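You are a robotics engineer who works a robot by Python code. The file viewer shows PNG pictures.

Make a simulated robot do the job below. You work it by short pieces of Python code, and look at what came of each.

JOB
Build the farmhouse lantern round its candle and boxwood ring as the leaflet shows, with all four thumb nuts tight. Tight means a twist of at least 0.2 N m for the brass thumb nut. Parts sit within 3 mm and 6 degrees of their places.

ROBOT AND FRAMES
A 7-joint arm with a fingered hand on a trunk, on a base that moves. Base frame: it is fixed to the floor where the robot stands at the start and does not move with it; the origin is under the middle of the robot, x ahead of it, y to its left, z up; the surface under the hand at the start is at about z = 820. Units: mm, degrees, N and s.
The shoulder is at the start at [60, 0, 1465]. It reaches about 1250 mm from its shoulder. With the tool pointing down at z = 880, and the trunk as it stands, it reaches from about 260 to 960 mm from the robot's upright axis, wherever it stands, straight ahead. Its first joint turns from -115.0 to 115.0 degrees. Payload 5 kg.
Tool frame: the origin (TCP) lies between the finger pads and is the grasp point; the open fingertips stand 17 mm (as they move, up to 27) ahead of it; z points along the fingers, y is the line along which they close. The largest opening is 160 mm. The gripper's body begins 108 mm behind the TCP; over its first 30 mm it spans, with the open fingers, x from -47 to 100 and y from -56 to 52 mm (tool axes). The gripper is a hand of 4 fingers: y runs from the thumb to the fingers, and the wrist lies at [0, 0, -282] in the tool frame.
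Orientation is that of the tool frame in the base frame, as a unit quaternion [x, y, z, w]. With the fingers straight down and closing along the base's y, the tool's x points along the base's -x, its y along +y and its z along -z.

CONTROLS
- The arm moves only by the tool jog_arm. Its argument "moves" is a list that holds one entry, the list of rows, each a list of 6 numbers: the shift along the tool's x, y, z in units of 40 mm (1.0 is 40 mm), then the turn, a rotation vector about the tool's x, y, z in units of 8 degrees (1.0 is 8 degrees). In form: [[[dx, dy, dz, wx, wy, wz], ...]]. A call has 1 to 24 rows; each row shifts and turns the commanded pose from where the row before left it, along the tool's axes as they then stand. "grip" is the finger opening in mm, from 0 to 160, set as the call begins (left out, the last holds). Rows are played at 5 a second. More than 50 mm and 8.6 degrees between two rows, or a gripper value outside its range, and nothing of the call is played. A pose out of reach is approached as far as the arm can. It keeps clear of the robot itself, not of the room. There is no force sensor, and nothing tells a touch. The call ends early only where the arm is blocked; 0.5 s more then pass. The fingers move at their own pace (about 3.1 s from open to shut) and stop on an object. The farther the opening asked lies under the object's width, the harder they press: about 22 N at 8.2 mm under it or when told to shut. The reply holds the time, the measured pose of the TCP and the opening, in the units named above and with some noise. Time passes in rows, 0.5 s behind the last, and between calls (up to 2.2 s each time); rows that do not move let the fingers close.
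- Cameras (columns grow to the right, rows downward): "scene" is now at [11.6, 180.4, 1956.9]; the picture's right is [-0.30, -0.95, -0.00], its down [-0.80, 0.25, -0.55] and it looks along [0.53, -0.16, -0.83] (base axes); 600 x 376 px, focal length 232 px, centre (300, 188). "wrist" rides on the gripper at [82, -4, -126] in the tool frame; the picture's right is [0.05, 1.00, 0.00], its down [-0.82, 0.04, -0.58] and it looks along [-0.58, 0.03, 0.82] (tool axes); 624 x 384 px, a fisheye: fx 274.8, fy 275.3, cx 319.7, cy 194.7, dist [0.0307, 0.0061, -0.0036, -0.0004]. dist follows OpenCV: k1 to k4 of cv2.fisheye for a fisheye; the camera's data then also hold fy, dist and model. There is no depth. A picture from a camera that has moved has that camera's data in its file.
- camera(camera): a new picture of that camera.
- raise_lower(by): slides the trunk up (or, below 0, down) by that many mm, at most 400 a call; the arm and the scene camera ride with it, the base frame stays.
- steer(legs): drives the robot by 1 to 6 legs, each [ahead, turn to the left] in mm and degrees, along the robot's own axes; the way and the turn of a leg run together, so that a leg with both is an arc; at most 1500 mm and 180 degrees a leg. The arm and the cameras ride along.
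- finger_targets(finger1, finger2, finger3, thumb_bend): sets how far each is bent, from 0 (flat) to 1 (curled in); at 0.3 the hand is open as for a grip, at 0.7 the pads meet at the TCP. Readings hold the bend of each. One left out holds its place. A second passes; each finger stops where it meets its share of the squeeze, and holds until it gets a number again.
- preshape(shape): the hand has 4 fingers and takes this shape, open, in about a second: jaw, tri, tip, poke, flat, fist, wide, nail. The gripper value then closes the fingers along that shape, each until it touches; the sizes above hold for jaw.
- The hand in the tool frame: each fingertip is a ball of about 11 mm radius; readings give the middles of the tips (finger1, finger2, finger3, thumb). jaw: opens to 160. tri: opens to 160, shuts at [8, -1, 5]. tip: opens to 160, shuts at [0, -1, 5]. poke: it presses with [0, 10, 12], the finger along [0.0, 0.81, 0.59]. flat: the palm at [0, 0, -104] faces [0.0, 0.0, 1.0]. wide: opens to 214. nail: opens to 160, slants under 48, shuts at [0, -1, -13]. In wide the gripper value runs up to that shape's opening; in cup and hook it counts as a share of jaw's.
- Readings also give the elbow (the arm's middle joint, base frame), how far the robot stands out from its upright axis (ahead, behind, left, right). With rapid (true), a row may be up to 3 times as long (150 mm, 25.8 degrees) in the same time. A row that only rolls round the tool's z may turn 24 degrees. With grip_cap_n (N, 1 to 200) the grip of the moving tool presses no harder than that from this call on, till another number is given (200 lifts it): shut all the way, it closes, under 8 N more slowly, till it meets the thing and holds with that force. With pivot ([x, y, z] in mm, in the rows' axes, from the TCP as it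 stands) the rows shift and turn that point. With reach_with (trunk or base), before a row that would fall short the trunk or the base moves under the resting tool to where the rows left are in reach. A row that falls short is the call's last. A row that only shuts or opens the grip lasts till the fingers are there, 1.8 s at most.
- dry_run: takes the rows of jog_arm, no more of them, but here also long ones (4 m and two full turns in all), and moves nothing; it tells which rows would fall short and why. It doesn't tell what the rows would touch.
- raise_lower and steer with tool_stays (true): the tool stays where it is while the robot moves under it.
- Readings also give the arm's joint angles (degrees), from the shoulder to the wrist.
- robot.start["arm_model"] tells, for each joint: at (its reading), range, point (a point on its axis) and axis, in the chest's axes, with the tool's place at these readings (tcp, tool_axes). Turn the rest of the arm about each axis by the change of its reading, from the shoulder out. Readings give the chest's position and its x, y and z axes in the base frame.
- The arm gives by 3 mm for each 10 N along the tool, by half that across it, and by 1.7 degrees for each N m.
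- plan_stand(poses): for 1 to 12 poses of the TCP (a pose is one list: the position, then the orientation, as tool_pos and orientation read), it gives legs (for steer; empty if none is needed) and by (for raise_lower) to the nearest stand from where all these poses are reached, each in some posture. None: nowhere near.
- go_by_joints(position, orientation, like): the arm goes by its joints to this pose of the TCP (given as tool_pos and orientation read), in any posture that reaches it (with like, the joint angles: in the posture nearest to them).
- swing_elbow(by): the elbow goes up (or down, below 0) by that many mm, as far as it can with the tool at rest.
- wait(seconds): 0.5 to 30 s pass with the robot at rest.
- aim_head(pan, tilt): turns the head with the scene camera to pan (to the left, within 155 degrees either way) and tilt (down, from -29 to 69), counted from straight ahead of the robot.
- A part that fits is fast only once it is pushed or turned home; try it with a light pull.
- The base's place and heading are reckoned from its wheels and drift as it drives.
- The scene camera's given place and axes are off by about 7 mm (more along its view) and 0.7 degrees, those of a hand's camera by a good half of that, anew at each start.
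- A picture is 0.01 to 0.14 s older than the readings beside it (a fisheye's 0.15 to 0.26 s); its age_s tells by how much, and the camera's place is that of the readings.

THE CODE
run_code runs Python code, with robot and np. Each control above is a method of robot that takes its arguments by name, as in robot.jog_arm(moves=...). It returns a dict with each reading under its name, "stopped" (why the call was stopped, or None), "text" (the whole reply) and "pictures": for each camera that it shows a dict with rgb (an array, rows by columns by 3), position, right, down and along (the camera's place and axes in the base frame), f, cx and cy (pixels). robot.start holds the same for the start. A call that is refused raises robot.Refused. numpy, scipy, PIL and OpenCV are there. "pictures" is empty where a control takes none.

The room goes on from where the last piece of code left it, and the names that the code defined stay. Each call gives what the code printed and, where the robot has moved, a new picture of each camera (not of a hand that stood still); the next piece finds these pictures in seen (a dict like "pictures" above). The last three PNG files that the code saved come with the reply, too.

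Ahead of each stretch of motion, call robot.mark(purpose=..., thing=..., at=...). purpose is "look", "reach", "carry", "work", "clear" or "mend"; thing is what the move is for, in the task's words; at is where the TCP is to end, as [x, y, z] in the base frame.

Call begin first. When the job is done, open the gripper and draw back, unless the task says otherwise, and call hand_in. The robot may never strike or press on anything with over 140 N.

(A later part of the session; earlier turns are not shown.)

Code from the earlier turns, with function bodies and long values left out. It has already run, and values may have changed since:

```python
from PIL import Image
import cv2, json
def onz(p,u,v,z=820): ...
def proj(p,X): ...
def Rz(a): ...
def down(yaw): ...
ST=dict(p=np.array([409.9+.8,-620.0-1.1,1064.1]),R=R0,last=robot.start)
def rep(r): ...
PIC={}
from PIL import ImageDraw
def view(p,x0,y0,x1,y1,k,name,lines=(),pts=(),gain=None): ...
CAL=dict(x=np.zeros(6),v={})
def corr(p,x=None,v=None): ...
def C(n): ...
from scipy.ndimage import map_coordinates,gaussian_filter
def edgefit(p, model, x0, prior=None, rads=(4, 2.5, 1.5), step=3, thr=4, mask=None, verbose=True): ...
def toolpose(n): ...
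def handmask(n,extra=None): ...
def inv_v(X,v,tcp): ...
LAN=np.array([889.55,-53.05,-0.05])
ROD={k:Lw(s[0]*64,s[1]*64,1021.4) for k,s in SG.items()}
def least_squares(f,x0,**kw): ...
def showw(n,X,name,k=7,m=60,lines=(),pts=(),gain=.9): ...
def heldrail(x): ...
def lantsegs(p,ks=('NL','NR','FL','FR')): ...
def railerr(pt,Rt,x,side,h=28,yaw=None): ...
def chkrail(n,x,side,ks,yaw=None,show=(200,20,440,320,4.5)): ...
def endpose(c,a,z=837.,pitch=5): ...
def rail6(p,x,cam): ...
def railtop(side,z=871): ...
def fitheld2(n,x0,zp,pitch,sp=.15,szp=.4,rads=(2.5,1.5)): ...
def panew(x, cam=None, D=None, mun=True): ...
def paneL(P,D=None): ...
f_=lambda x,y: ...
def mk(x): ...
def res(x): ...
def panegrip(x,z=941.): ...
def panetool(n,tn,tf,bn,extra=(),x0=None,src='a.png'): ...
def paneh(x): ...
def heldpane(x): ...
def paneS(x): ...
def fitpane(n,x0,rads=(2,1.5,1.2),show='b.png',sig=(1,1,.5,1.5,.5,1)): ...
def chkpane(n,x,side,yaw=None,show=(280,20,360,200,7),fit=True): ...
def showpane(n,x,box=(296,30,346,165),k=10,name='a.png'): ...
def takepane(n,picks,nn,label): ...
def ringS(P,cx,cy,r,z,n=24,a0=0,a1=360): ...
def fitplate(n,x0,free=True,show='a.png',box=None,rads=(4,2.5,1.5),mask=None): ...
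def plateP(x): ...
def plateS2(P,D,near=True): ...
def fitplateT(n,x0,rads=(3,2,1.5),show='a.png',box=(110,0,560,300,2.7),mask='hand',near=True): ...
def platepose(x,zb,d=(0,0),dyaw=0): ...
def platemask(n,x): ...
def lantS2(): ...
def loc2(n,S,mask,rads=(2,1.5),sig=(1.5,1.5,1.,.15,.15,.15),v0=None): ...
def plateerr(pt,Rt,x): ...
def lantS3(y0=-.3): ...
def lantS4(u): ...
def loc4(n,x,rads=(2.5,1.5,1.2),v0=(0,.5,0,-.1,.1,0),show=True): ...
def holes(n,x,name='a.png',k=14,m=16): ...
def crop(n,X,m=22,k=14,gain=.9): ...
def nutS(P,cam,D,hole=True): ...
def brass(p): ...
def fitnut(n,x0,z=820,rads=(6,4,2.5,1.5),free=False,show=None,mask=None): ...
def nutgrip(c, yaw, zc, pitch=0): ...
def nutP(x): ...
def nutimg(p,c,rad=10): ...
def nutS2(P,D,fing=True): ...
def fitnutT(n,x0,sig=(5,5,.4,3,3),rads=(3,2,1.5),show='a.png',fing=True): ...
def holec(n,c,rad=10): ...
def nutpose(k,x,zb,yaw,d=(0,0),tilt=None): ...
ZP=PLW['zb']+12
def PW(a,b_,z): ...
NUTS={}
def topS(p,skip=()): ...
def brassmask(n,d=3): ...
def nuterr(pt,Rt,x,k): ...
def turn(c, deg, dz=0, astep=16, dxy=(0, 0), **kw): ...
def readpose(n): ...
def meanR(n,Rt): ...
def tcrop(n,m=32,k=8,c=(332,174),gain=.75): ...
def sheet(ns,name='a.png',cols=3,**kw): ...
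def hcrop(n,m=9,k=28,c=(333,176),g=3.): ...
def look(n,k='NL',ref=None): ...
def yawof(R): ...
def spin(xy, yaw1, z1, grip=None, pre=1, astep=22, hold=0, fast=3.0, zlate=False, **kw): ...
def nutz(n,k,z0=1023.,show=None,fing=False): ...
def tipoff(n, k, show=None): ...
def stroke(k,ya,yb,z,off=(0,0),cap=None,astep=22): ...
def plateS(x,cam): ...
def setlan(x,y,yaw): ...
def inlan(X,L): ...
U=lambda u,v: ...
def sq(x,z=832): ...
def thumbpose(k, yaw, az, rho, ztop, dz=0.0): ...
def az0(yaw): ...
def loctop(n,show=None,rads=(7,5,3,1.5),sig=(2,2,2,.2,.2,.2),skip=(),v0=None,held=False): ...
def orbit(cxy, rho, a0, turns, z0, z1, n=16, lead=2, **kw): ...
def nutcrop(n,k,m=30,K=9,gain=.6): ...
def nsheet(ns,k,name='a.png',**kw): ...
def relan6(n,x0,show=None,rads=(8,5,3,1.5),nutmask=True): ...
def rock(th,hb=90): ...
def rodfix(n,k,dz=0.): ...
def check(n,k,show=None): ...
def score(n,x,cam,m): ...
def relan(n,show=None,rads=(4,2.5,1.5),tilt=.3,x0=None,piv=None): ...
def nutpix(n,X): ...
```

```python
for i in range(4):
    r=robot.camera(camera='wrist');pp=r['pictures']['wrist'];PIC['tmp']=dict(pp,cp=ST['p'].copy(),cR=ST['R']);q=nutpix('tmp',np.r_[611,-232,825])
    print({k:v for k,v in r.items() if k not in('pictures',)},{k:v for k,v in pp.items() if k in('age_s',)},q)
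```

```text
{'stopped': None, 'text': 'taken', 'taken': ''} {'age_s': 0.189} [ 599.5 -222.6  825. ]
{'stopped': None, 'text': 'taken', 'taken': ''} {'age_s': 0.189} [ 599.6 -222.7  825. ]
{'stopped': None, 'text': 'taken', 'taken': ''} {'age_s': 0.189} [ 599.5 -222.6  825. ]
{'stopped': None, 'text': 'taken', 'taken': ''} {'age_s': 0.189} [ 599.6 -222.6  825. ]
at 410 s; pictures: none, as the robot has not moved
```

```python
setlan(884.3,-76.6,21.2)
def play(poses,hold=0,pre=0,**kw):
    rows=[];p,R=ST['p'],ST['R']
    for q,Q in poses:
        rows.append([float(x) for x in np.r_[R.inv().apply(q-p)/40,(R.inv()*Q).as_rotvec(degrees=True)/8]]);p,R=q,Q
    rows=[[0.]*6]*pre+rows+[[0.]*6]*hold;assert len(rows)<=24,len(rows)
    r=robot.jog_arm(moves=[rows],**kw);ST['p'],ST['R']=np.array(p),R
    if r['stopped']:print('STOPPED',r['text'])
    rep(r);print('  elbow',r['elbow'],'tips',r['fingertips']);return r
def back(xy,yaw1,z1,zup=1052.,grip=42,hold=2):
    # let go, lift the fingertips over the nut, roll back, and come down round the nut again
    y0=ST['yaw'];p0=ST['p'].copy();n=int(np.ceil(abs(yaw1-y0)/23.5));s=np.cumsum(np.r_[.5,np.ones(n-1),.5]);s/=s[-1]
    P=[(p0+[0,0,8],ST['R'])]
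    for i,f in enumerate(s):
        z=zup if 0<i<len(s)-1 else (zup-6 if i==0 else zup-5)
        P.append((np.r_[p0[:2]+(np.array(xy)-p0[:2])*f,z],down(y0+(yaw1-y0)*f)))
    for f in(.45,.85,1):P.append((np.r_[xy,zup-5+(z1-zup+5)*f],down(yaw1)))
    robot.mark(purpose='work',thing='brass thumb nut',at=[float(v) for v in P[-1][0]])
    r=play(P,pre=1,hold=hold,grip=grip,rapid=True);ST['yaw']=yaw1;return r
back(ST['p'][:2].copy(),120,1028.6)
pt,Rt,X,x=check('m19','NL');nsheet(['m17','m19'],'NL',m=40)
```

```text
t 416.1 pos [800.5, -40.4, 1025.9] err [-0.4  2.5 -2.7] rot err [-0.1  0.1 -0.4] w 42.4 q [29.3, 58.0, 31.5, 111.6, -63.1, 30.1, -161.3] stop None
  elbow [607.6, -196.7, 1699.9] tips [[30.0, 30.6, 5.4], [0.5, 31.7, 5.1], [-30.2, 30.4, 5.8], [-0.1, -33.6, 2.8]]
fit [883.83, -77.71, 21.09, 0.92, -0.11, 0.64] sd [0.08, 0.07, 0.04, 0.1, 0.08, 0.13] n 328 med 0.11
  lantern [883.8 -77.7  21.1] change [-0.5 -1.1 -0.1]
  hand z 1026.64 (cmd 1028.60) rod in tool [ 1.2 -0.4  5.2] rod-model [-0.9 -1.2] contrast 76
  tip-hole px [ 0.  -0.1] hole rows (np.float64(9.625), np.float64(19.75)) tip rows (np.float64(11.5), np.float64(17.625))
at 416 s; pictures: scene, wrist, a.png
```

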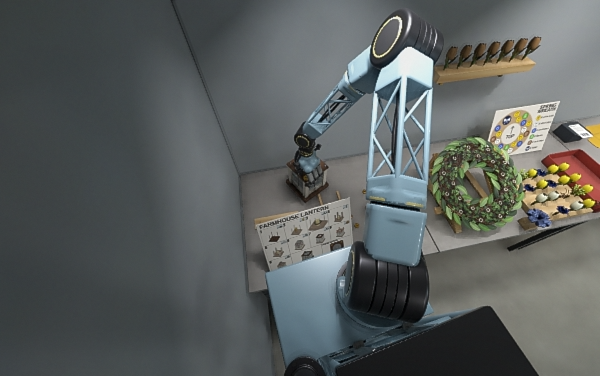

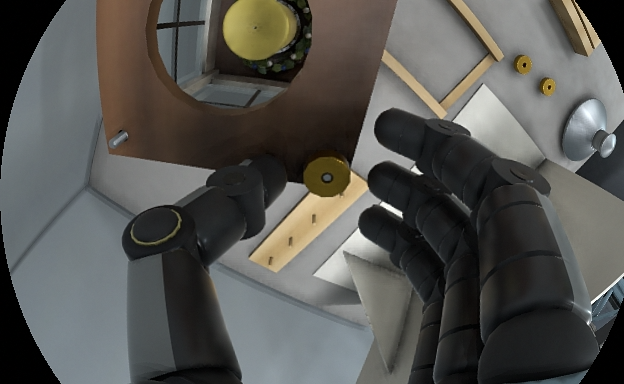

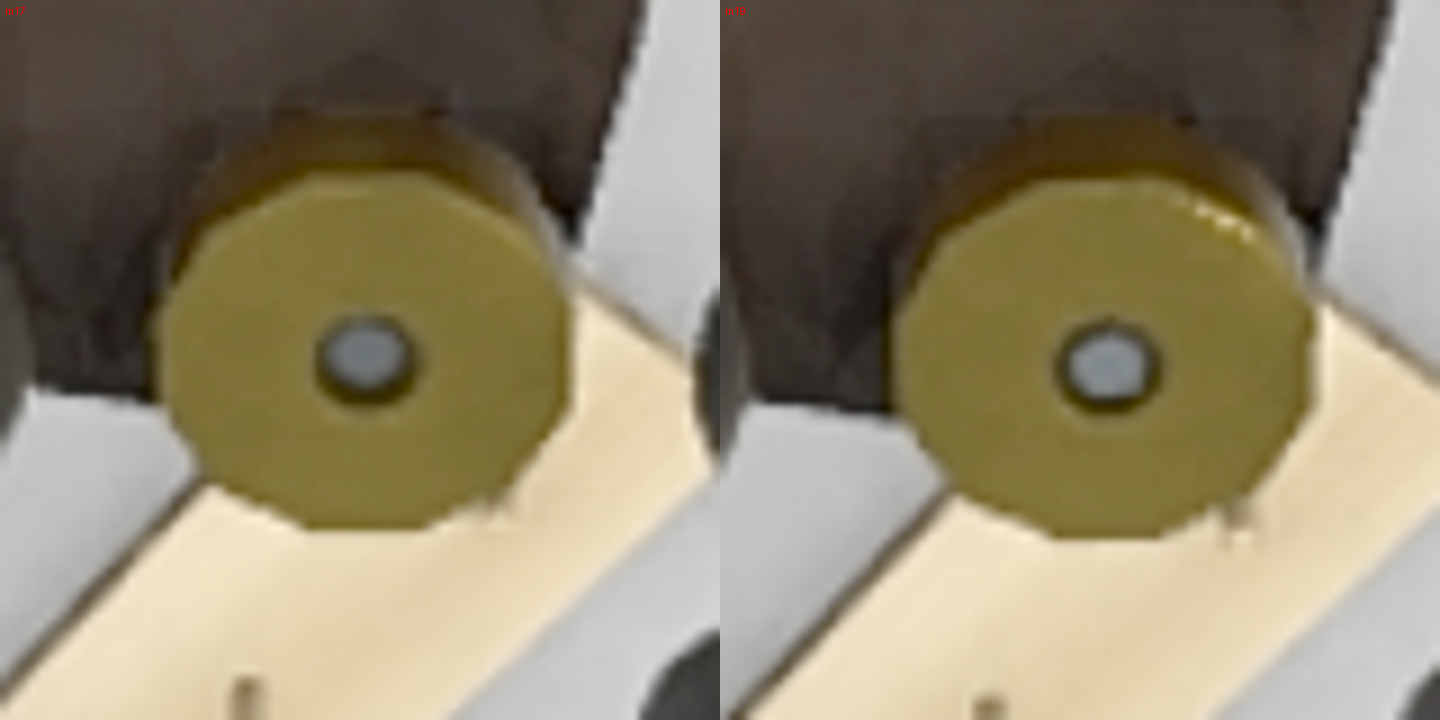

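```python
CNT={'i':20}
def nm():CNT['i']+=1;return 'm%d'%CNT['i']
def fwd(yaw1,z1,xy=None,astep=16.5,cap=10,hold=0,zlate=False):
    xy=ST['p'][:2].copy() if xy is None else xy
    robot.mark(purpose='work',thing='brass thumb nut',at=[float(v) for v in np.r_[xy,z1]])
    return spin(xy,yaw1,z1,grip=10,pre=1,zlate=zlate,astep=astep,grip_cap_n=cap,hold=hold,fast=5)
def cycle(k,ya,yb,z):
    r=fwd(yb,z)
    if r['gripper_width']<12 or r['stopped']:print('!! pinch lost');return None
    back(ST['p'][:2].copy(),ya,z);n=nm();pt,Rt,X,x=check(n,k);e=Rt.inv().apply(X-pt)
    if np.abs(e[:2]).max()>2.5 or abs(x[3])>3:print('!! off centre');return None
    return n
ns=['m19']
for i in range(2):
    n=cycle('NL',120,-235,1029.2)
    if n is None:break
    ns.append(n)
nsheet(ns,'NL',m=30)
```

```text
t 422.1 pos [800.3, -41.8, 1029.4] err [-0.6  1.1  0.2] rot err [-0.2 -0.2 -0.8] w 18.3 q [-23.2, 58.7, -33.5, 111.6, 64.8, 31.1, 88.9] stop None
  elbow [629.8, 151.3, 1692.3] tips [[29.5, 15.0, 4.9], [-0.6, 20.3, 5.7], [-30.6, 15.1, 5.2], [-0.5, -21.2, 3.7]]
t 428.1 pos [800.4, -41.0, 1026.1] err [-0.5  1.9 -3.1] rot err [-0.1  0.2 -0.3] w 41.0 q [28.9, 57.8, 31.0, 111.5, -62.4, 29.7, -162.0] stop None
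  elbow [608.1, -196.8, 1700.8] tips [[29.6, 30.5, 6.3], [0.5, 31.4, 6.9], [-30.0, 31.5, 6.7], [0.6, -33.4, 4.0]]
fit [883.34, -76.86, 21.15, 1.66, -0.15, 0.78] sd [0.09, 0.08, 0.05, 0.1, 0.09, 0.14] n 316 med 0.12
  lantern [883.3 -76.9  21.1] change [-0.5  0.8  0.1]
  hand z 1026.47 (cmd 1029.20) rod in tool [ 0.5 -0.3  5.1] rod-model [-0.8 -1.4] contrast 81
  tip-hole px [0.  0.6] hole rows (np.float64(9.125), np.float64(19.5)) tip rows (np.float64(11.625), np.float64(18.125))
t 434.1 pos [801.2, -41.2, 1029.2] err [0.3 1.7 0. ] rot err [-0.1 -0.1 -0.8] w 15.9 q [-23.3, 58.8, -33.9, 111.6, 65.4, 31.5, 88.2] stop None
  elbow [628.3, 153.1, 1692.7] tips [[30.1, 16.6, 5.7], [0.5, 20.8, 6.8], [-30.4, 16.2, 6.3], [-0.7, -22.0, 4.1]]
t 440.2 pos [800.4, -39.7, 1026.2] err [-0.5  3.2 -3. ] rot err [-0.3 -0.1 -0.5] w 41.7 q [29.1, 58.0, 31.2, 111.5, -62.9, 29.9, -161.2] stop None
  elbow [608.9, -197.6, 1699.6] tips [[29.9, 32.3, 5.7], [0.5, 30.8, 5.7], [-30.4, 31.3, 6.3], [0.0, -34.1, 3.9]]
fit [884.08, -77.57, 21.08, -0.1, -0.24, 0.62] sd [0.08, 0.07, 0.05, 0.1, 0.08, 0.13] n 328 med 0.1
  lantern [884.1 -77.6  21.1] change [ 0.7 -0.7 -0.1]
  hand z 1026.97 (cmd 1029.20) rod in tool [ 0.8 -0.2  5.6] rod-model [-0.3 -1.5] contrast 82
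  tip-hole px [0.3 0.4] hole rows (np.float64(7.125), np.float64(17.75)) tip rows (np.float64(7.625), np.float64(16.875))
at 440 s; pictures: scene, wrist, a.png
```

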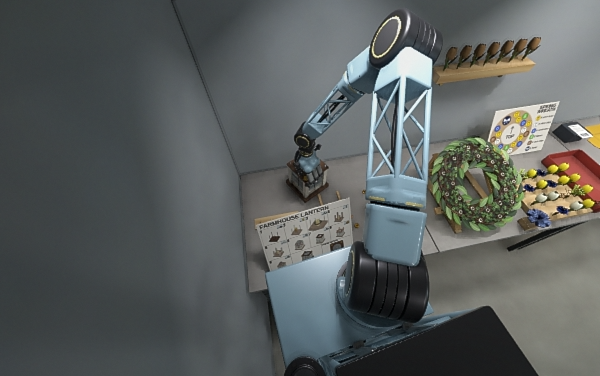

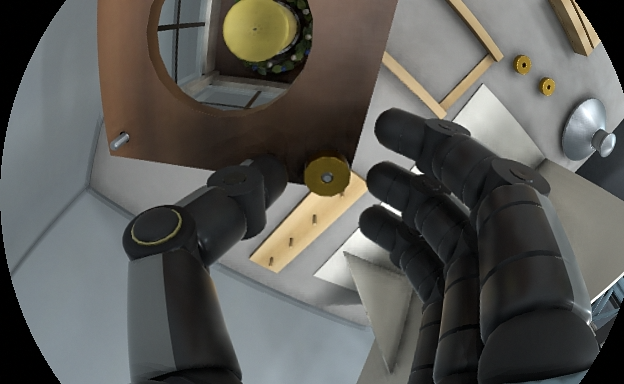

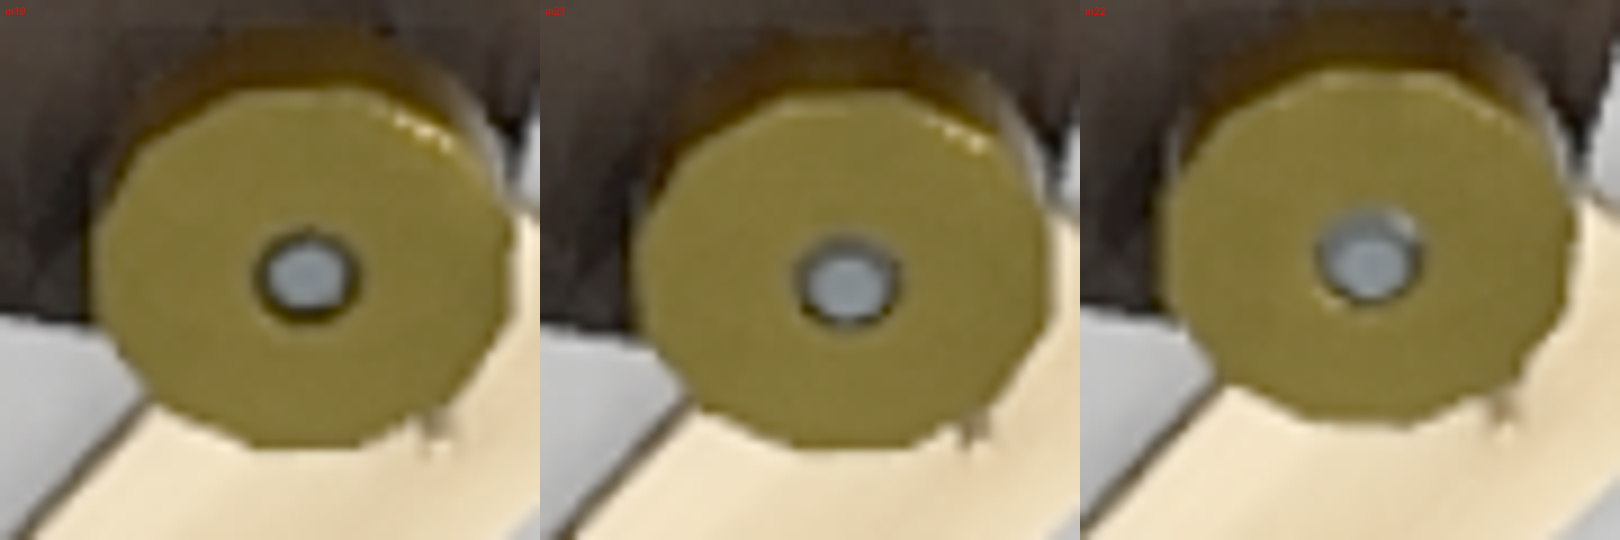

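```python
def noff(n,k,show=None,fing=False,h0=1.):
    p=C(n);pt,Rt=toolpose(n);im=p['rgb'].astype(float);X,q=rodfix(n,k);zt=ROD[k][2]
    a=p['position']-X;az=np.degrees(np.arctan2(a[1],a[0]));tn=np.hypot(*a[:2])/a[2];u=a[:2]/np.hypot(*a[:2])
    Y=dict(p);v=np.clip((im[...,1]-im[...,2])/(im[...,1]+25)*400,0,255);Y['rgb']=np.dstack([v]*3)
    def poly(x):
        c=np.r_[x[:2],zt-h0];S=[]
        for i in range(12):
            a0=x[3]+30*i;mid=((ph0+30*i+15-az+180)%360)-180
            if fing and 50<abs(mid)<130:continue
            f=lambda t:c+x[2]*np.array([np.cos(np.radians(t)),np.sin(np.radians(t)),0]);A_,B_=f(a0),f(a0+30);S.append((A_+(B_-A_)*.12,B_+(A_-B_)*.12))
        return S
    Gm=dict(p);Gm['rgb']=np.dstack([im[...,1]**.7*5,v*.6,im[...,1]**.7*5])
    best=None
    for ph0 in(0,10,20):
        x,L=edgefit(Gm,poly,[X[0],X[1],12.9,ph0],rads=(3,2,1.5),step=1,thr=6,verbose=False)
        G=gaussian_filter(Gm['rgb'].mean(2),.6);gm=np.hypot(*np.gradient(G));uv=proj(p,np.vstack([np.linspace(s[0],s[1],6) for s in L]));sc=map_coordinates(gm,[uv[:,1],uv[:,0]],order=1).mean()
        if best is None or sc>best[0]:best=(sc,x,L)
    sc,x,L=best
    B=dict(p);B['rgb']=np.dstack([im[...,2]]*3)
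    tip=lambda y:ringS(lambda a_,b_,h:np.r_[y[:2],zt]+[a_,b_,h],0,0,y[2],0,10,az+70,az+290)
    y,L2=edgefit(B,tip,[X[0]-.3*u[0],X[1]-.3*u[1],2.2],rads=(1.5,1.2),step=.5,thr=3,verbose=False,prior=lambda y:[(y[2]-2.15)/.01])
    h=h0+((x[:2]-y[:2])@u)/tn
    print('  %s tip over nut %.2f  R %.2f  phase(world) %.1f  (lantern) %.1f  side %.2f'%(n,h,x[2],x[3]%30,(x[3]-LAN[2])%30,np.cross(np.r_[u,0],np.r_[x[:2]-y[:2],0])[2]))
    if show:showw(n,X,show,k=14,m=32,lines=L+L2,gain=.6)
    return h,x
for n in('m9','m16','m17','m19','m21'):
    if n=='m9':continue
    noff(n,'NL')
noff('m22','NL',show='a.png')
```

```text
m16 tip over nut -1.53  R 13.12  phase(world) 19.9  (lantern) 28.8  side 0.19
  m17 tip over nut -1.33  R 12.94  phase(world) 17.8  (lantern) 26.7  side 0.02
  m19 tip over nut -0.28  R 13.09  phase(world) 18.5  (lantern) 27.4  side 0.17
  m21 tip over nut 0.55  R 13.04  phase(world) 19.2  (lantern) 28.2  side 0.17
  m22 tip over nut 0.96  R 12.88  phase(world) 6.9  (lantern) 15.9  side 0.03
at 440 s; pictures: a.png
```

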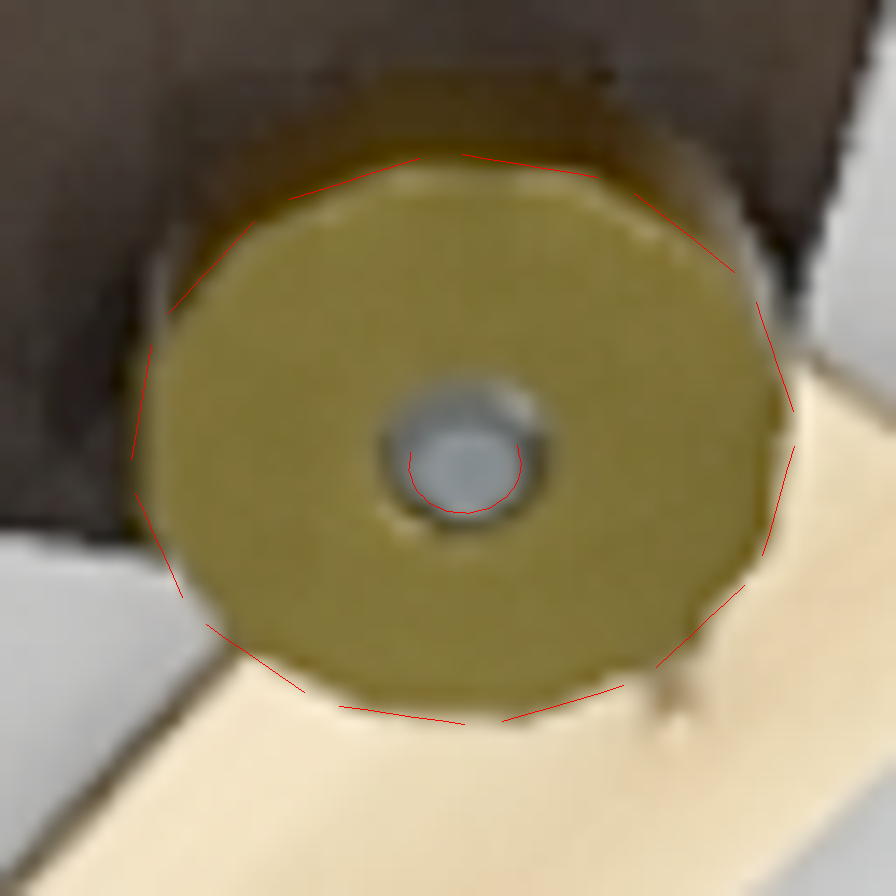

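```python
fwd(80,1029.0,astep=8,hold=2)
n=nm();pt,Rt,X,x=check(n,'NL');noff(n,'NL',fing=True,show='a.png');print(yawof(Rt))
```

```text
t 442.9 pos [800.6, -41.6, 1028.3] err [-0.3  1.3 -0.7] rot err [-0.  -0.2 -0.6] w 18.1 q [23.3, 55.2, 23.6, 111.6, -52.8, 24.4, -128.6] stop None
  elbow [613.4, -152.3, 1718.2] tips [[29.8, 16.0, 4.7], [0.1, 20.4, 5.4], [-30.2, 15.9, 4.7], [0.5, -19.5, 3.2]]
fit [882.86, -78.07, 21.13, 0.47, 0.02, -0.02] sd [0.03, 0.05, 0.04, 0.08, 0.06, 0.05] n 410 med 0.08
  lantern [882.9 -78.1  21.1] change [-1.2 -0.5  0.1]
  hand z 1029.21 (cmd 1029.00) rod in tool [1.3 1.2 7.8] rod-model [-0.7 -1.3] contrast 78
  tip-hole px [0.7 0.3] hole rows (np.float64(6.25), np.float64(17.25)) tip rows (np.float64(6.5), np.float64(16.5))
  m23 tip over nut 1.13  R 12.85  phase(world) 15.9  (lantern) 24.7  side 0.09
79.54752599828817
at 443 s; pictures: scene, wrist, a.png
```

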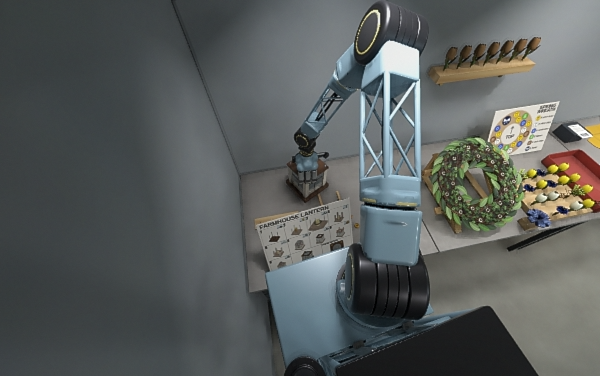

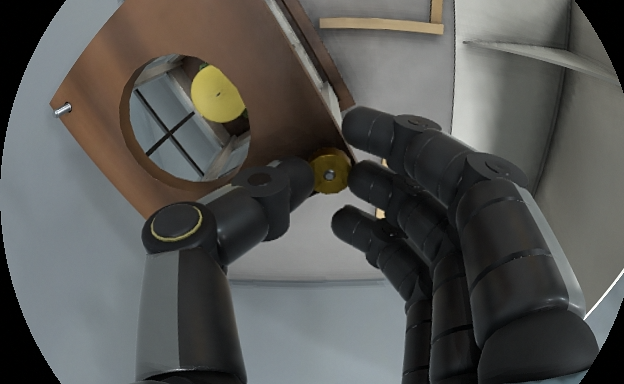

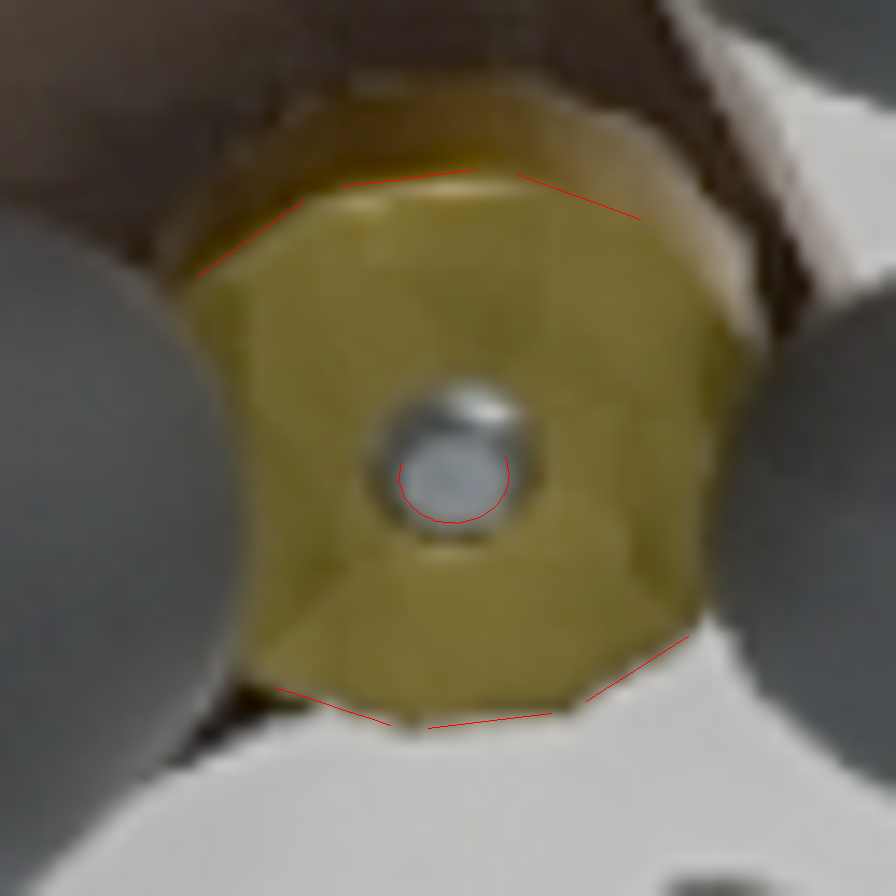

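```python
robot.mark(purpose='work',thing='brass thumb nut',at=[float(v) for v in np.r_[ST['p'][:2],1027.5]])
spin(ST['p'][:2].copy(),35,1027.5,pre=0,astep=8,hold=2)
n=nm();pt,Rt,X,x=check(n,'NL');noff(n,'NL',fing=True,show='a.png');print(yawof(Rt))
```

```text
t 444.8 pos [800.4, -42.8, 1026.7] err [-0.5  0.1 -0.8] rot err [-0.2 -0.2 -0.4] w 16.8 q [15.8, 53.3, 14.5, 111.5, -37.7, 19.7, -95.5] stop None
  elbow [623.2, -103.1, 1731.5] tips [[30.2, 15.1, 5.2], [0.1, 20.4, 5.4], [-30.2, 13.7, 5.0], [-0.1, -21.2, 3.9]]
fit [884.12, -77.73, 20.92, 0.19, -0.17, -0.2] sd [0.04, 0.05, 0.03, 0.05, 0.06, 0.04] n 386 med 0.07
  lantern [884.1 -77.7  20.9] change [ 1.3  0.3 -0.2]
  hand z 1027.56 (cmd 1027.50) rod in tool [1.6 0.9 6.2] rod-model [-1.4 -1.2] contrast 111
  tip-hole px [ 0.2 -0.3] hole rows (np.float64(6.5), np.float64(17.875)) tip rows (np.float64(7.0), np.float64(16.5))
  m24 tip over nut 0.77  R 13.16  phase(world) 16.3  (lantern) 25.4  side -0.21
34.571019547880994
at 445 s; pictures: scene, wrist, a.png
```

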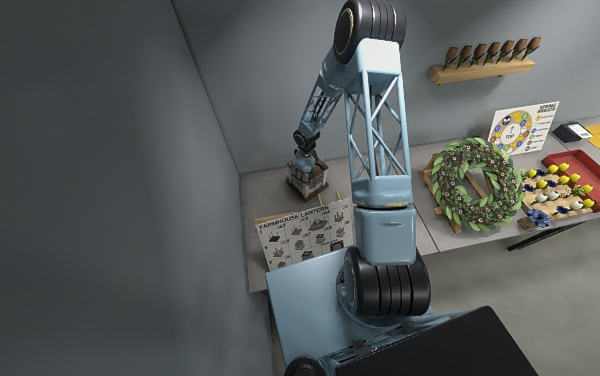

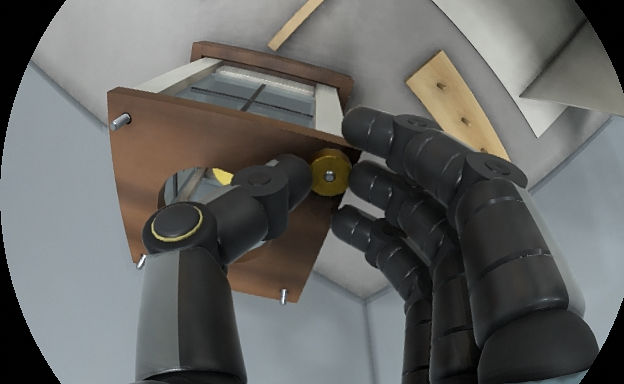

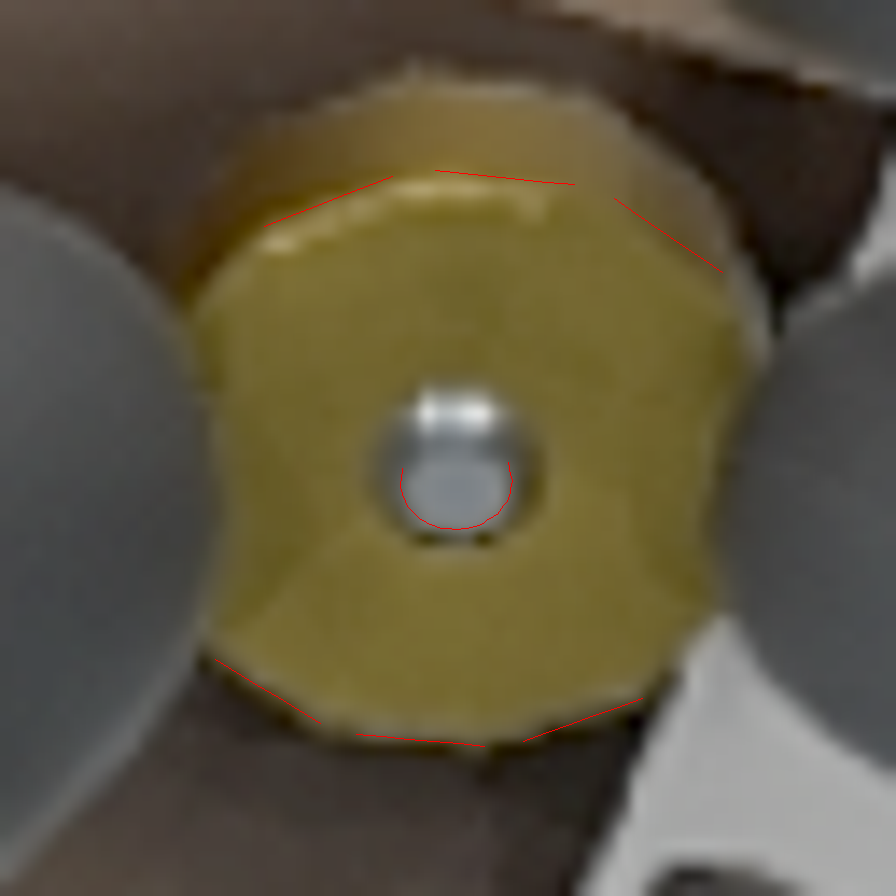

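```python
p=C('m24');x=relan('m24');P=plateS(x,[0,0,100])[1]
L=[[P(-64,-64,12),P(-64,-64,25.8)]]+ringS(lambda a,b_,h:P(a-64,b_-64,h),0,0,3.9,12,12)
u,v=proj(p,P(-64,-64,18))[0].astype(int);view(p,u-25,v-22,u+25,v+22,18,'a.png',lines=L,gain=.7)
def cr(n,X,m=24,K=10):
    p=corr(PIC[n]);u,v=np.round(proj(p,X)[0]).astype(int)
    if not(m<u<624-m and m<v<384-m):return None
    a=p['rgb'][v-m:v+m,u-m:u+m];d=p['position']-X;im=Image.fromarray((255*(a/255.)**.8).astype(np.uint8)).resize((2*m*K,2*m*K),Image.BICUBIC);ImageDraw.Draw(im).text((5,5),'%s d%.0f el%.0f'%(n,np.linalg.norm(d),np.degrees(np.arcsin(d[2]/np.linalg.norm(d)))),fill=(255,0,0));return np.array(im)
c=[]
for n,q in PIC.items():
    if q['rgb'].shape[1]!=624:continue
    for X in([731.5,-375,825],[611,-232,825],[552,-244,825]):
        d=q['position']-X;el=np.degrees(np.arcsin(d[2]/np.linalg.norm(d)));u,v=proj(corr(q),np.array(X))[0]
        if el<40 and 30<u<594 and 30<v<354 and np.dot(-d,q['along'])>0:c.append((np.linalg.norm(d)*(1+el/40),n,X))
c.sort(key=lambda t:t[0]);ims=[cr(n,np.array(X),m=16,K=10) for _,n,X in c[:15]];ims=[i for i in ims if i is not None]
while len(ims)%5:ims.append(ims[0]*0)
Image.fromarray(np.vstack([np.hstack(ims[i:i+5]) for i in range(0,len(ims),5)])).save('b.png')
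```

```text
fit [884.12, -77.72, 20.92, 0.19, -0.17, -0.2] sd [0.04, 0.05, 0.03, 0.05, 0.06, 0.04] n 387 med 0.07
at 445 s; pictures: a.png, b.png
```

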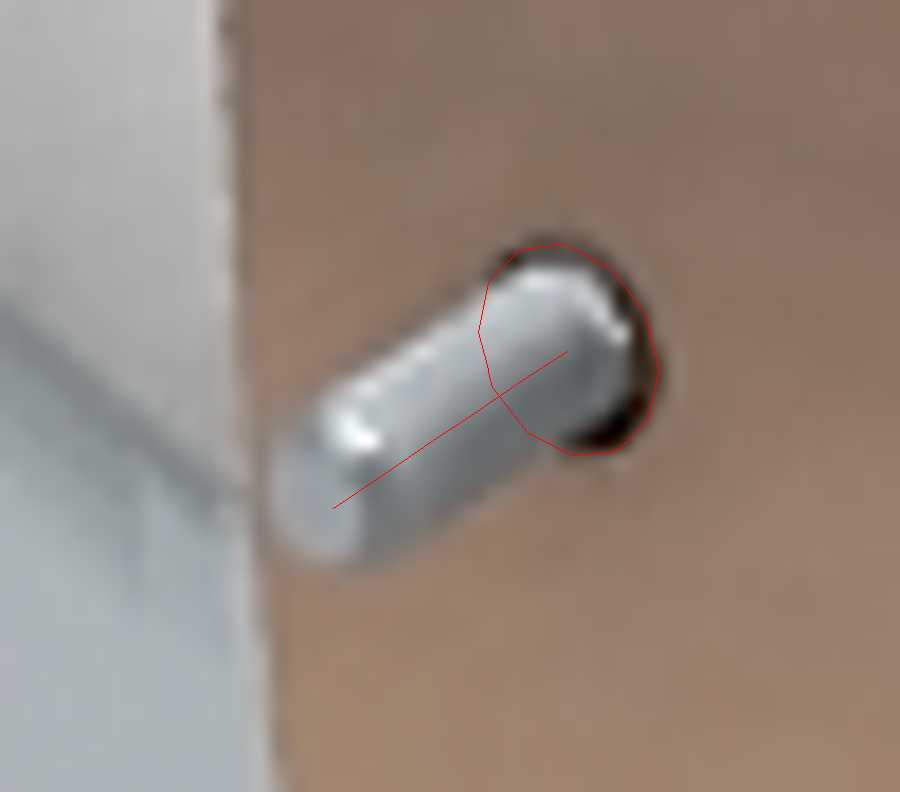

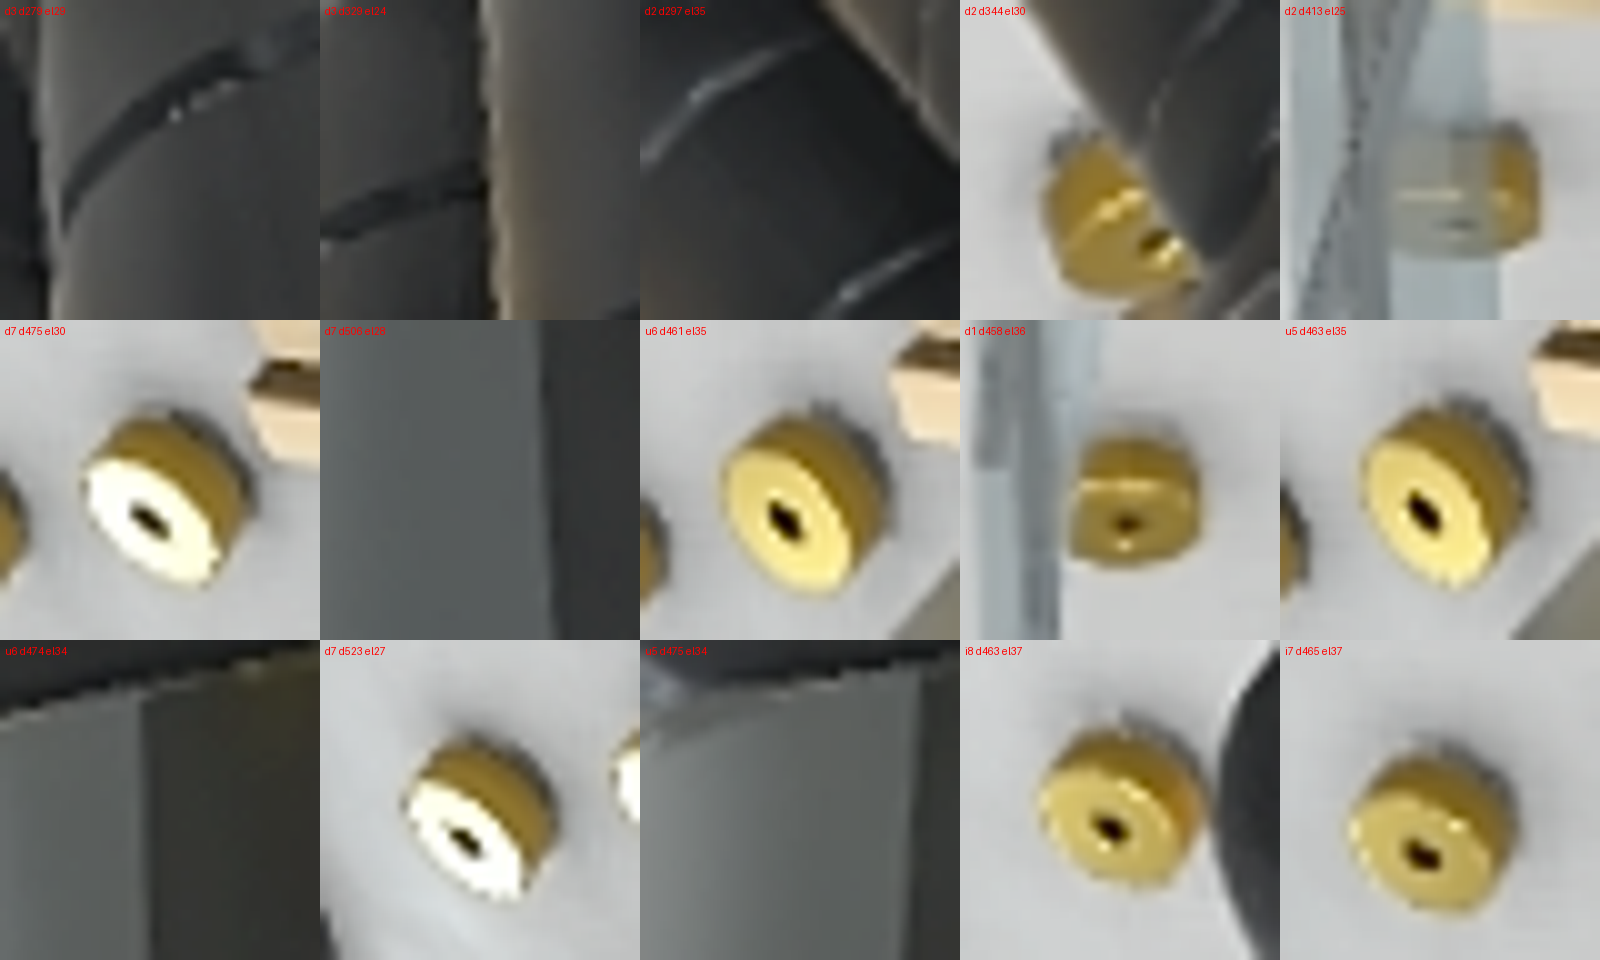

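```python
robot.mark(purpose='work',thing='brass thumb nut',at=[float(v) for v in np.r_[ST['p'][:2],1026.7]])
spin(ST['p'][:2]+Rt.apply([1.,0,0])[:2],-10,1026.7,grip=0,grip_cap_n=200,pre=2,astep=5,hold=1)
n=nm();pt,Rt,X,x=check(n,'NL');noff(n,'NL',fing=True,show='a.png');print(yawof(Rt))
```

```text
t 447.9 pos [800.5, -41.9, 1028.5] err [0.4 1.6 1.8] rot err [-0.4  0.2 -0.6] w 15.1 q [9.5, 52.3, 6.8, 111.5, -19.6, 17.4, -66.1] stop None
  elbow [626.4, -65.0, 1737.2] tips [[30.6, 12.8, 4.4], [0.1, 22.2, 6.7], [-30.3, 12.4, 4.7], [0.5, -19.2, 3.4]]
fit [886.16, -78.28, 21.11, -1.71, -0.53, -0.78] sd [0.55, 0.45, 0.08, 0.66, 0.1, 0.32] n 220 med 0.2
  lantern [886.2 -78.3  21.1] change [ 2.  -0.6  0.2]
  hand z 1030.94 (cmd 1026.70) rod in tool [0.1 1.6 9.5] rod-model [-1.7  0.6] contrast 99
  tip-hole px [-0.3  0.2] hole rows (np.float64(4.625), np.float64(15.375)) tip rows (np.float64(4.625), np.float64(14.625))
  m25 tip over nut 0.63  R 12.89  phase(world) 15.4  (lantern) 24.3  side -0.27
-10.317852817394096
at 448 s; pictures: scene, wrist, a.png
```

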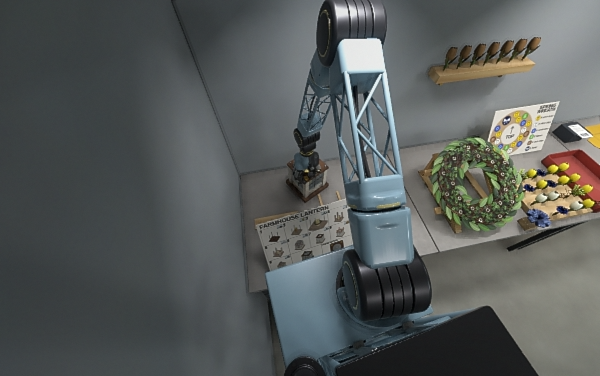

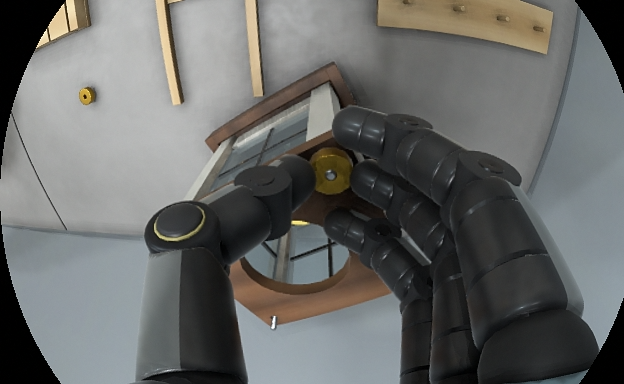

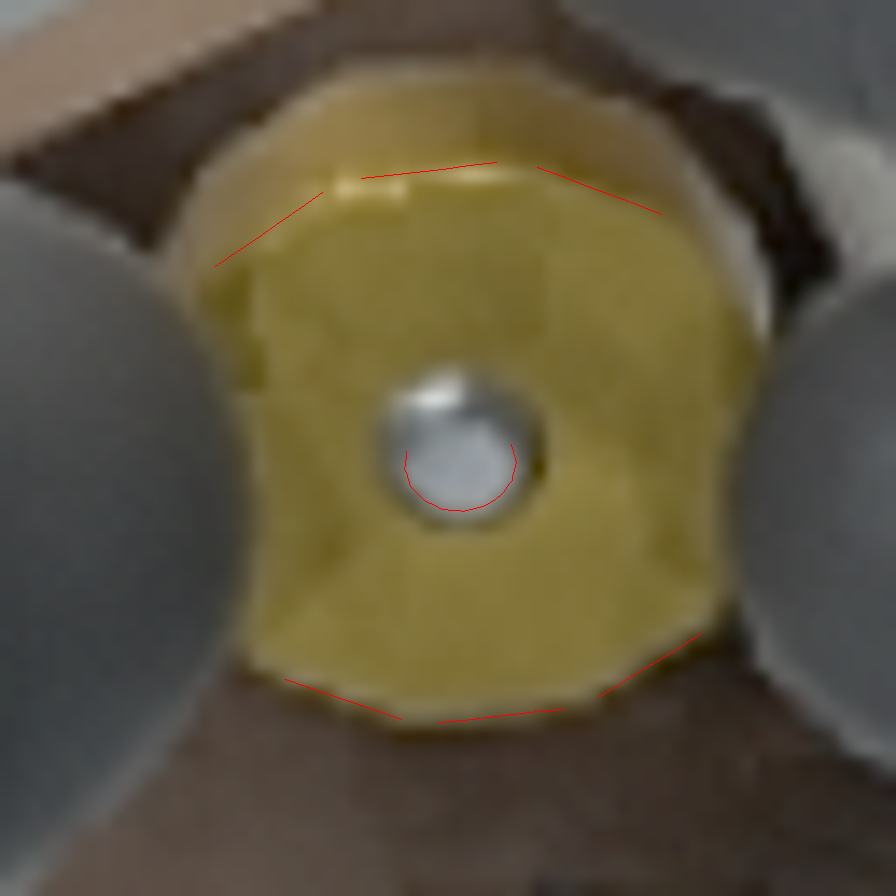

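```python
robot.mark(purpose='work',thing='brass thumb nut',at=[float(v) for v in np.r_[ST['p'][:2],1024.2]])
p1=np.r_[ST['p'][:2],1024.2]
play([(p1,down(-10)),(p1,down(-12)),(p1,down(-22)),(p1,down(-32))],rapid=True,hold=1);ST['yaw']=-32.
n=nm();pt,Rt,X,x=check(n,'NL');noff(n,'NL',fing=True,show='a.png');print(yawof(Rt))
```

```text
t 449.4 pos [797.9, -42.8, 1025.7] err [-2.2  0.7  1.5] rot err [ 0.1 -0.  -0.5] w 14.9 q [6.7, 52.3, 3.2, 111.7, -8.7, 16.2, -53.9] stop None
  elbow [627.5, -46.0, 1740.4] tips [[30.5, 12.3, 4.5], [0.1, 22.2, 6.7], [-29.8, 12.6, 3.8], [0.5, -19.2, 3.4]]
fit [883.57, -78.82, 20.96, -0.88, 0.18, -0.14] sd [0.18, 0.12, 0.05, 0.22, 0.11, 0.06] n 222 med 0.08
  lantern [883.6 -78.8  21. ] change [-2.6 -0.5 -0.1]
  hand z 1026.56 (cmd 1024.20) rod in tool [-0.2  1.3  5.2] rod-model [-0.8 -0.6] contrast 95
  tip-hole px [-0.4  0.5] hole rows (np.float64(7.375), np.float64(17.625)) tip rows (np.float64(7.5), np.float64(17.375))
  m26 tip over nut 0.69  R 12.88  phase(world) 16.1  (lantern) 25.2  side -0.01
-32.5134145562776
at 449 s; pictures: scene, wrist, a.png
```

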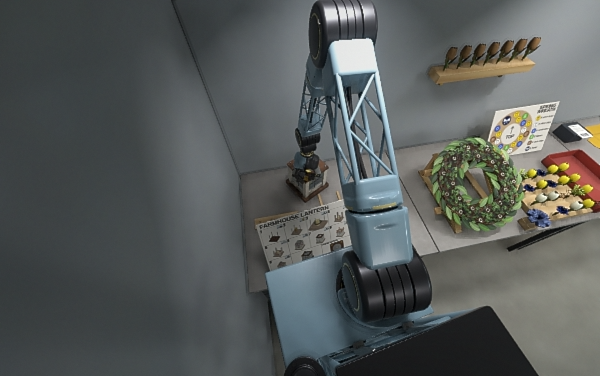

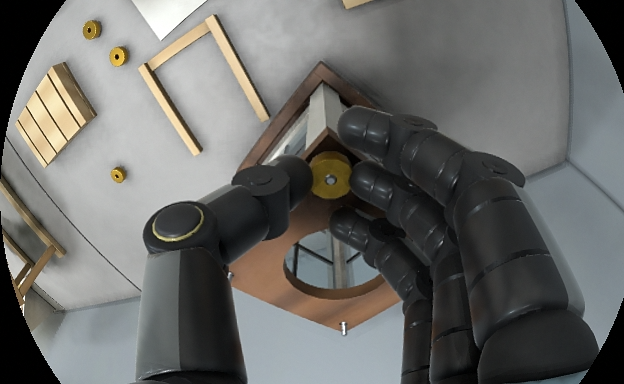

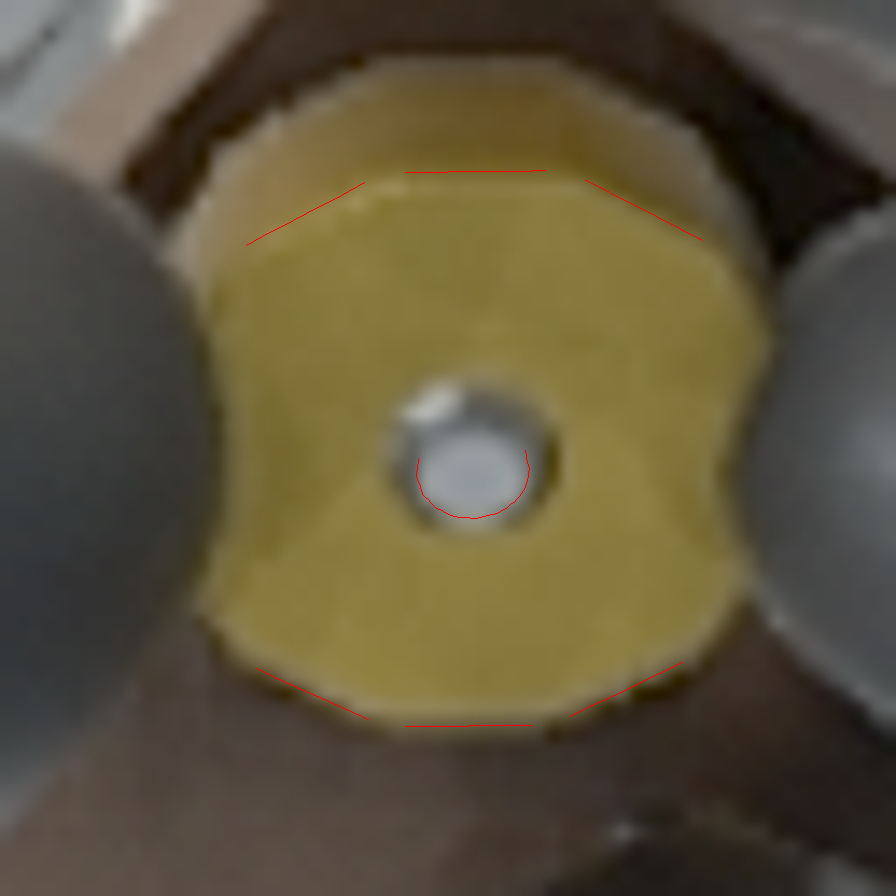

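```python
robot.mark(purpose='clear',thing='brass thumb nut',at=[float(v) for v in np.r_[ST['p'][:2],1028]])
q0=ST['last']['orientation'];j0=ST['last']['joint angles']
play([(ST['p']+[0,0,1.5],ST['R']),(ST['p']+[0,0,4],ST['R'])],grip=42,hold=2)
n=nm();pt,Rt,X,x=check(n,'NL');noff(n,'NL',show='a.png');print(yawof(Rt),q0,ST['last']['orientation'],j0)
def bgmove(a,b,z=820):
    # camera motion from picture a to b, from the table's texture and edges alone
    pa=corr(PIC[a]);pb=dict(pa);Ia=gaussian_filter(PIC[a]['rgb'].astype(float).mean(2),.8);Ib=gaussian_filter(PIC[b]['rgb'].astype(float).mean(2),.8)
    g=np.hypot(*np.gradient(Ia));m=(g>3)&~handmask(a)&~handmask(b);vv,uu=np.nonzero(m);X=np.array([onz(pa,u,v,z+4) for u,v in zip(uu,vv)])
    loc=np.array([inlan(x_,LAN) for x_ in X]);Xt=np.array([onz(pa,u,v,ZP) for u,v in zip(uu,vv)]);lt=np.array([inlan(x_,LAN) for x_ in Xt])
    ok=(np.abs(loc).max(1)>105)&(np.abs(lt).max(1)>90)&(np.linalg.norm(X[:,:2]-pa['position'][:2],axis=1)<520)&(np.hypot(uu-320,vv-195)<300)&(vv<200)&(vv>4)
    X=X[ok];ia=Ia[vv[ok],uu[ok]];tcp=PIC[a]['cp']
    def f(v):
        uv=proj(pa,inv_v(X,v[:6],tcp));return map_coordinates(Ib,[uv[:,1],uv[:,0]],order=1,mode='nearest')*v[6]+v[7]-ia
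    r=least_squares(f,[0,0,0,0,0,0,1,0.],loss='soft_l1',f_scale=3,x_scale=[1,1,1,.2,.2,.2,.02,2],diff_step=None);sd=np.sqrt(np.diag(np.linalg.inv(r.jac.T@r.jac)))*3
    print(a,b,'move',r.x[:6].round(3).tolist(),'sd',sd[:6].round(3).tolist(),len(X));return r.x
bgmove('m26',n)
```

```text
t 450.8 pos [798.2, -42.3, 1025.8] err [-1.9  1.2 -2.4] rot err [ 0.1  0.1 -0.5] w 42.6 q [6.4, 52.2, 3.0, 111.6, -8.7, 16.4, -53.8] stop None
  elbow [629.9, -45.9, 1736.4] tips [[29.7, 29.2, 5.4], [0.2, 34.0, 7.9], [-30.3, 30.1, 5.9], [-0.3, -34.2, 4.2]]
fit [883.69, -77.52, 20.98, -1.0, -0.15, -0.28] sd [0.12, 0.09, 0.05, 0.15, 0.09, 0.05] n 272 med 0.1
  lantern [883.7 -77.5  21. ] change [0.1 1.3 0. ]
  hand z 1026.41 (cmd 1028.20) rod in tool [-0.   0.7  5. ] rod-model [-1.  -0.5] contrast 107
  tip-hole px [-0.5  0.4] hole rows (np.float64(7.125), np.float64(17.625)) tip rows (np.float64(7.375), np.float64(17.375))
  m27 tip over nut 0.66  R 12.94  phase(world) 16.4  (lantern) 25.4  side -0.03
-32.3664248185696 [0.28, 0.96, 0.001, 0.0] [0.28, 0.96, 0.001, -0.001] [6.7, 52.3, 3.2, 111.7, -8.7, 16.2, -53.9]
m26 m27 move [0.348, 0.427, -0.076, 0.017, 0.242, 0.217] sd [0.029, 0.015, 0.016, 0.004, 0.006, 0.002] 12938
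at 451 s; pictures: scene, wrist, a.png
```

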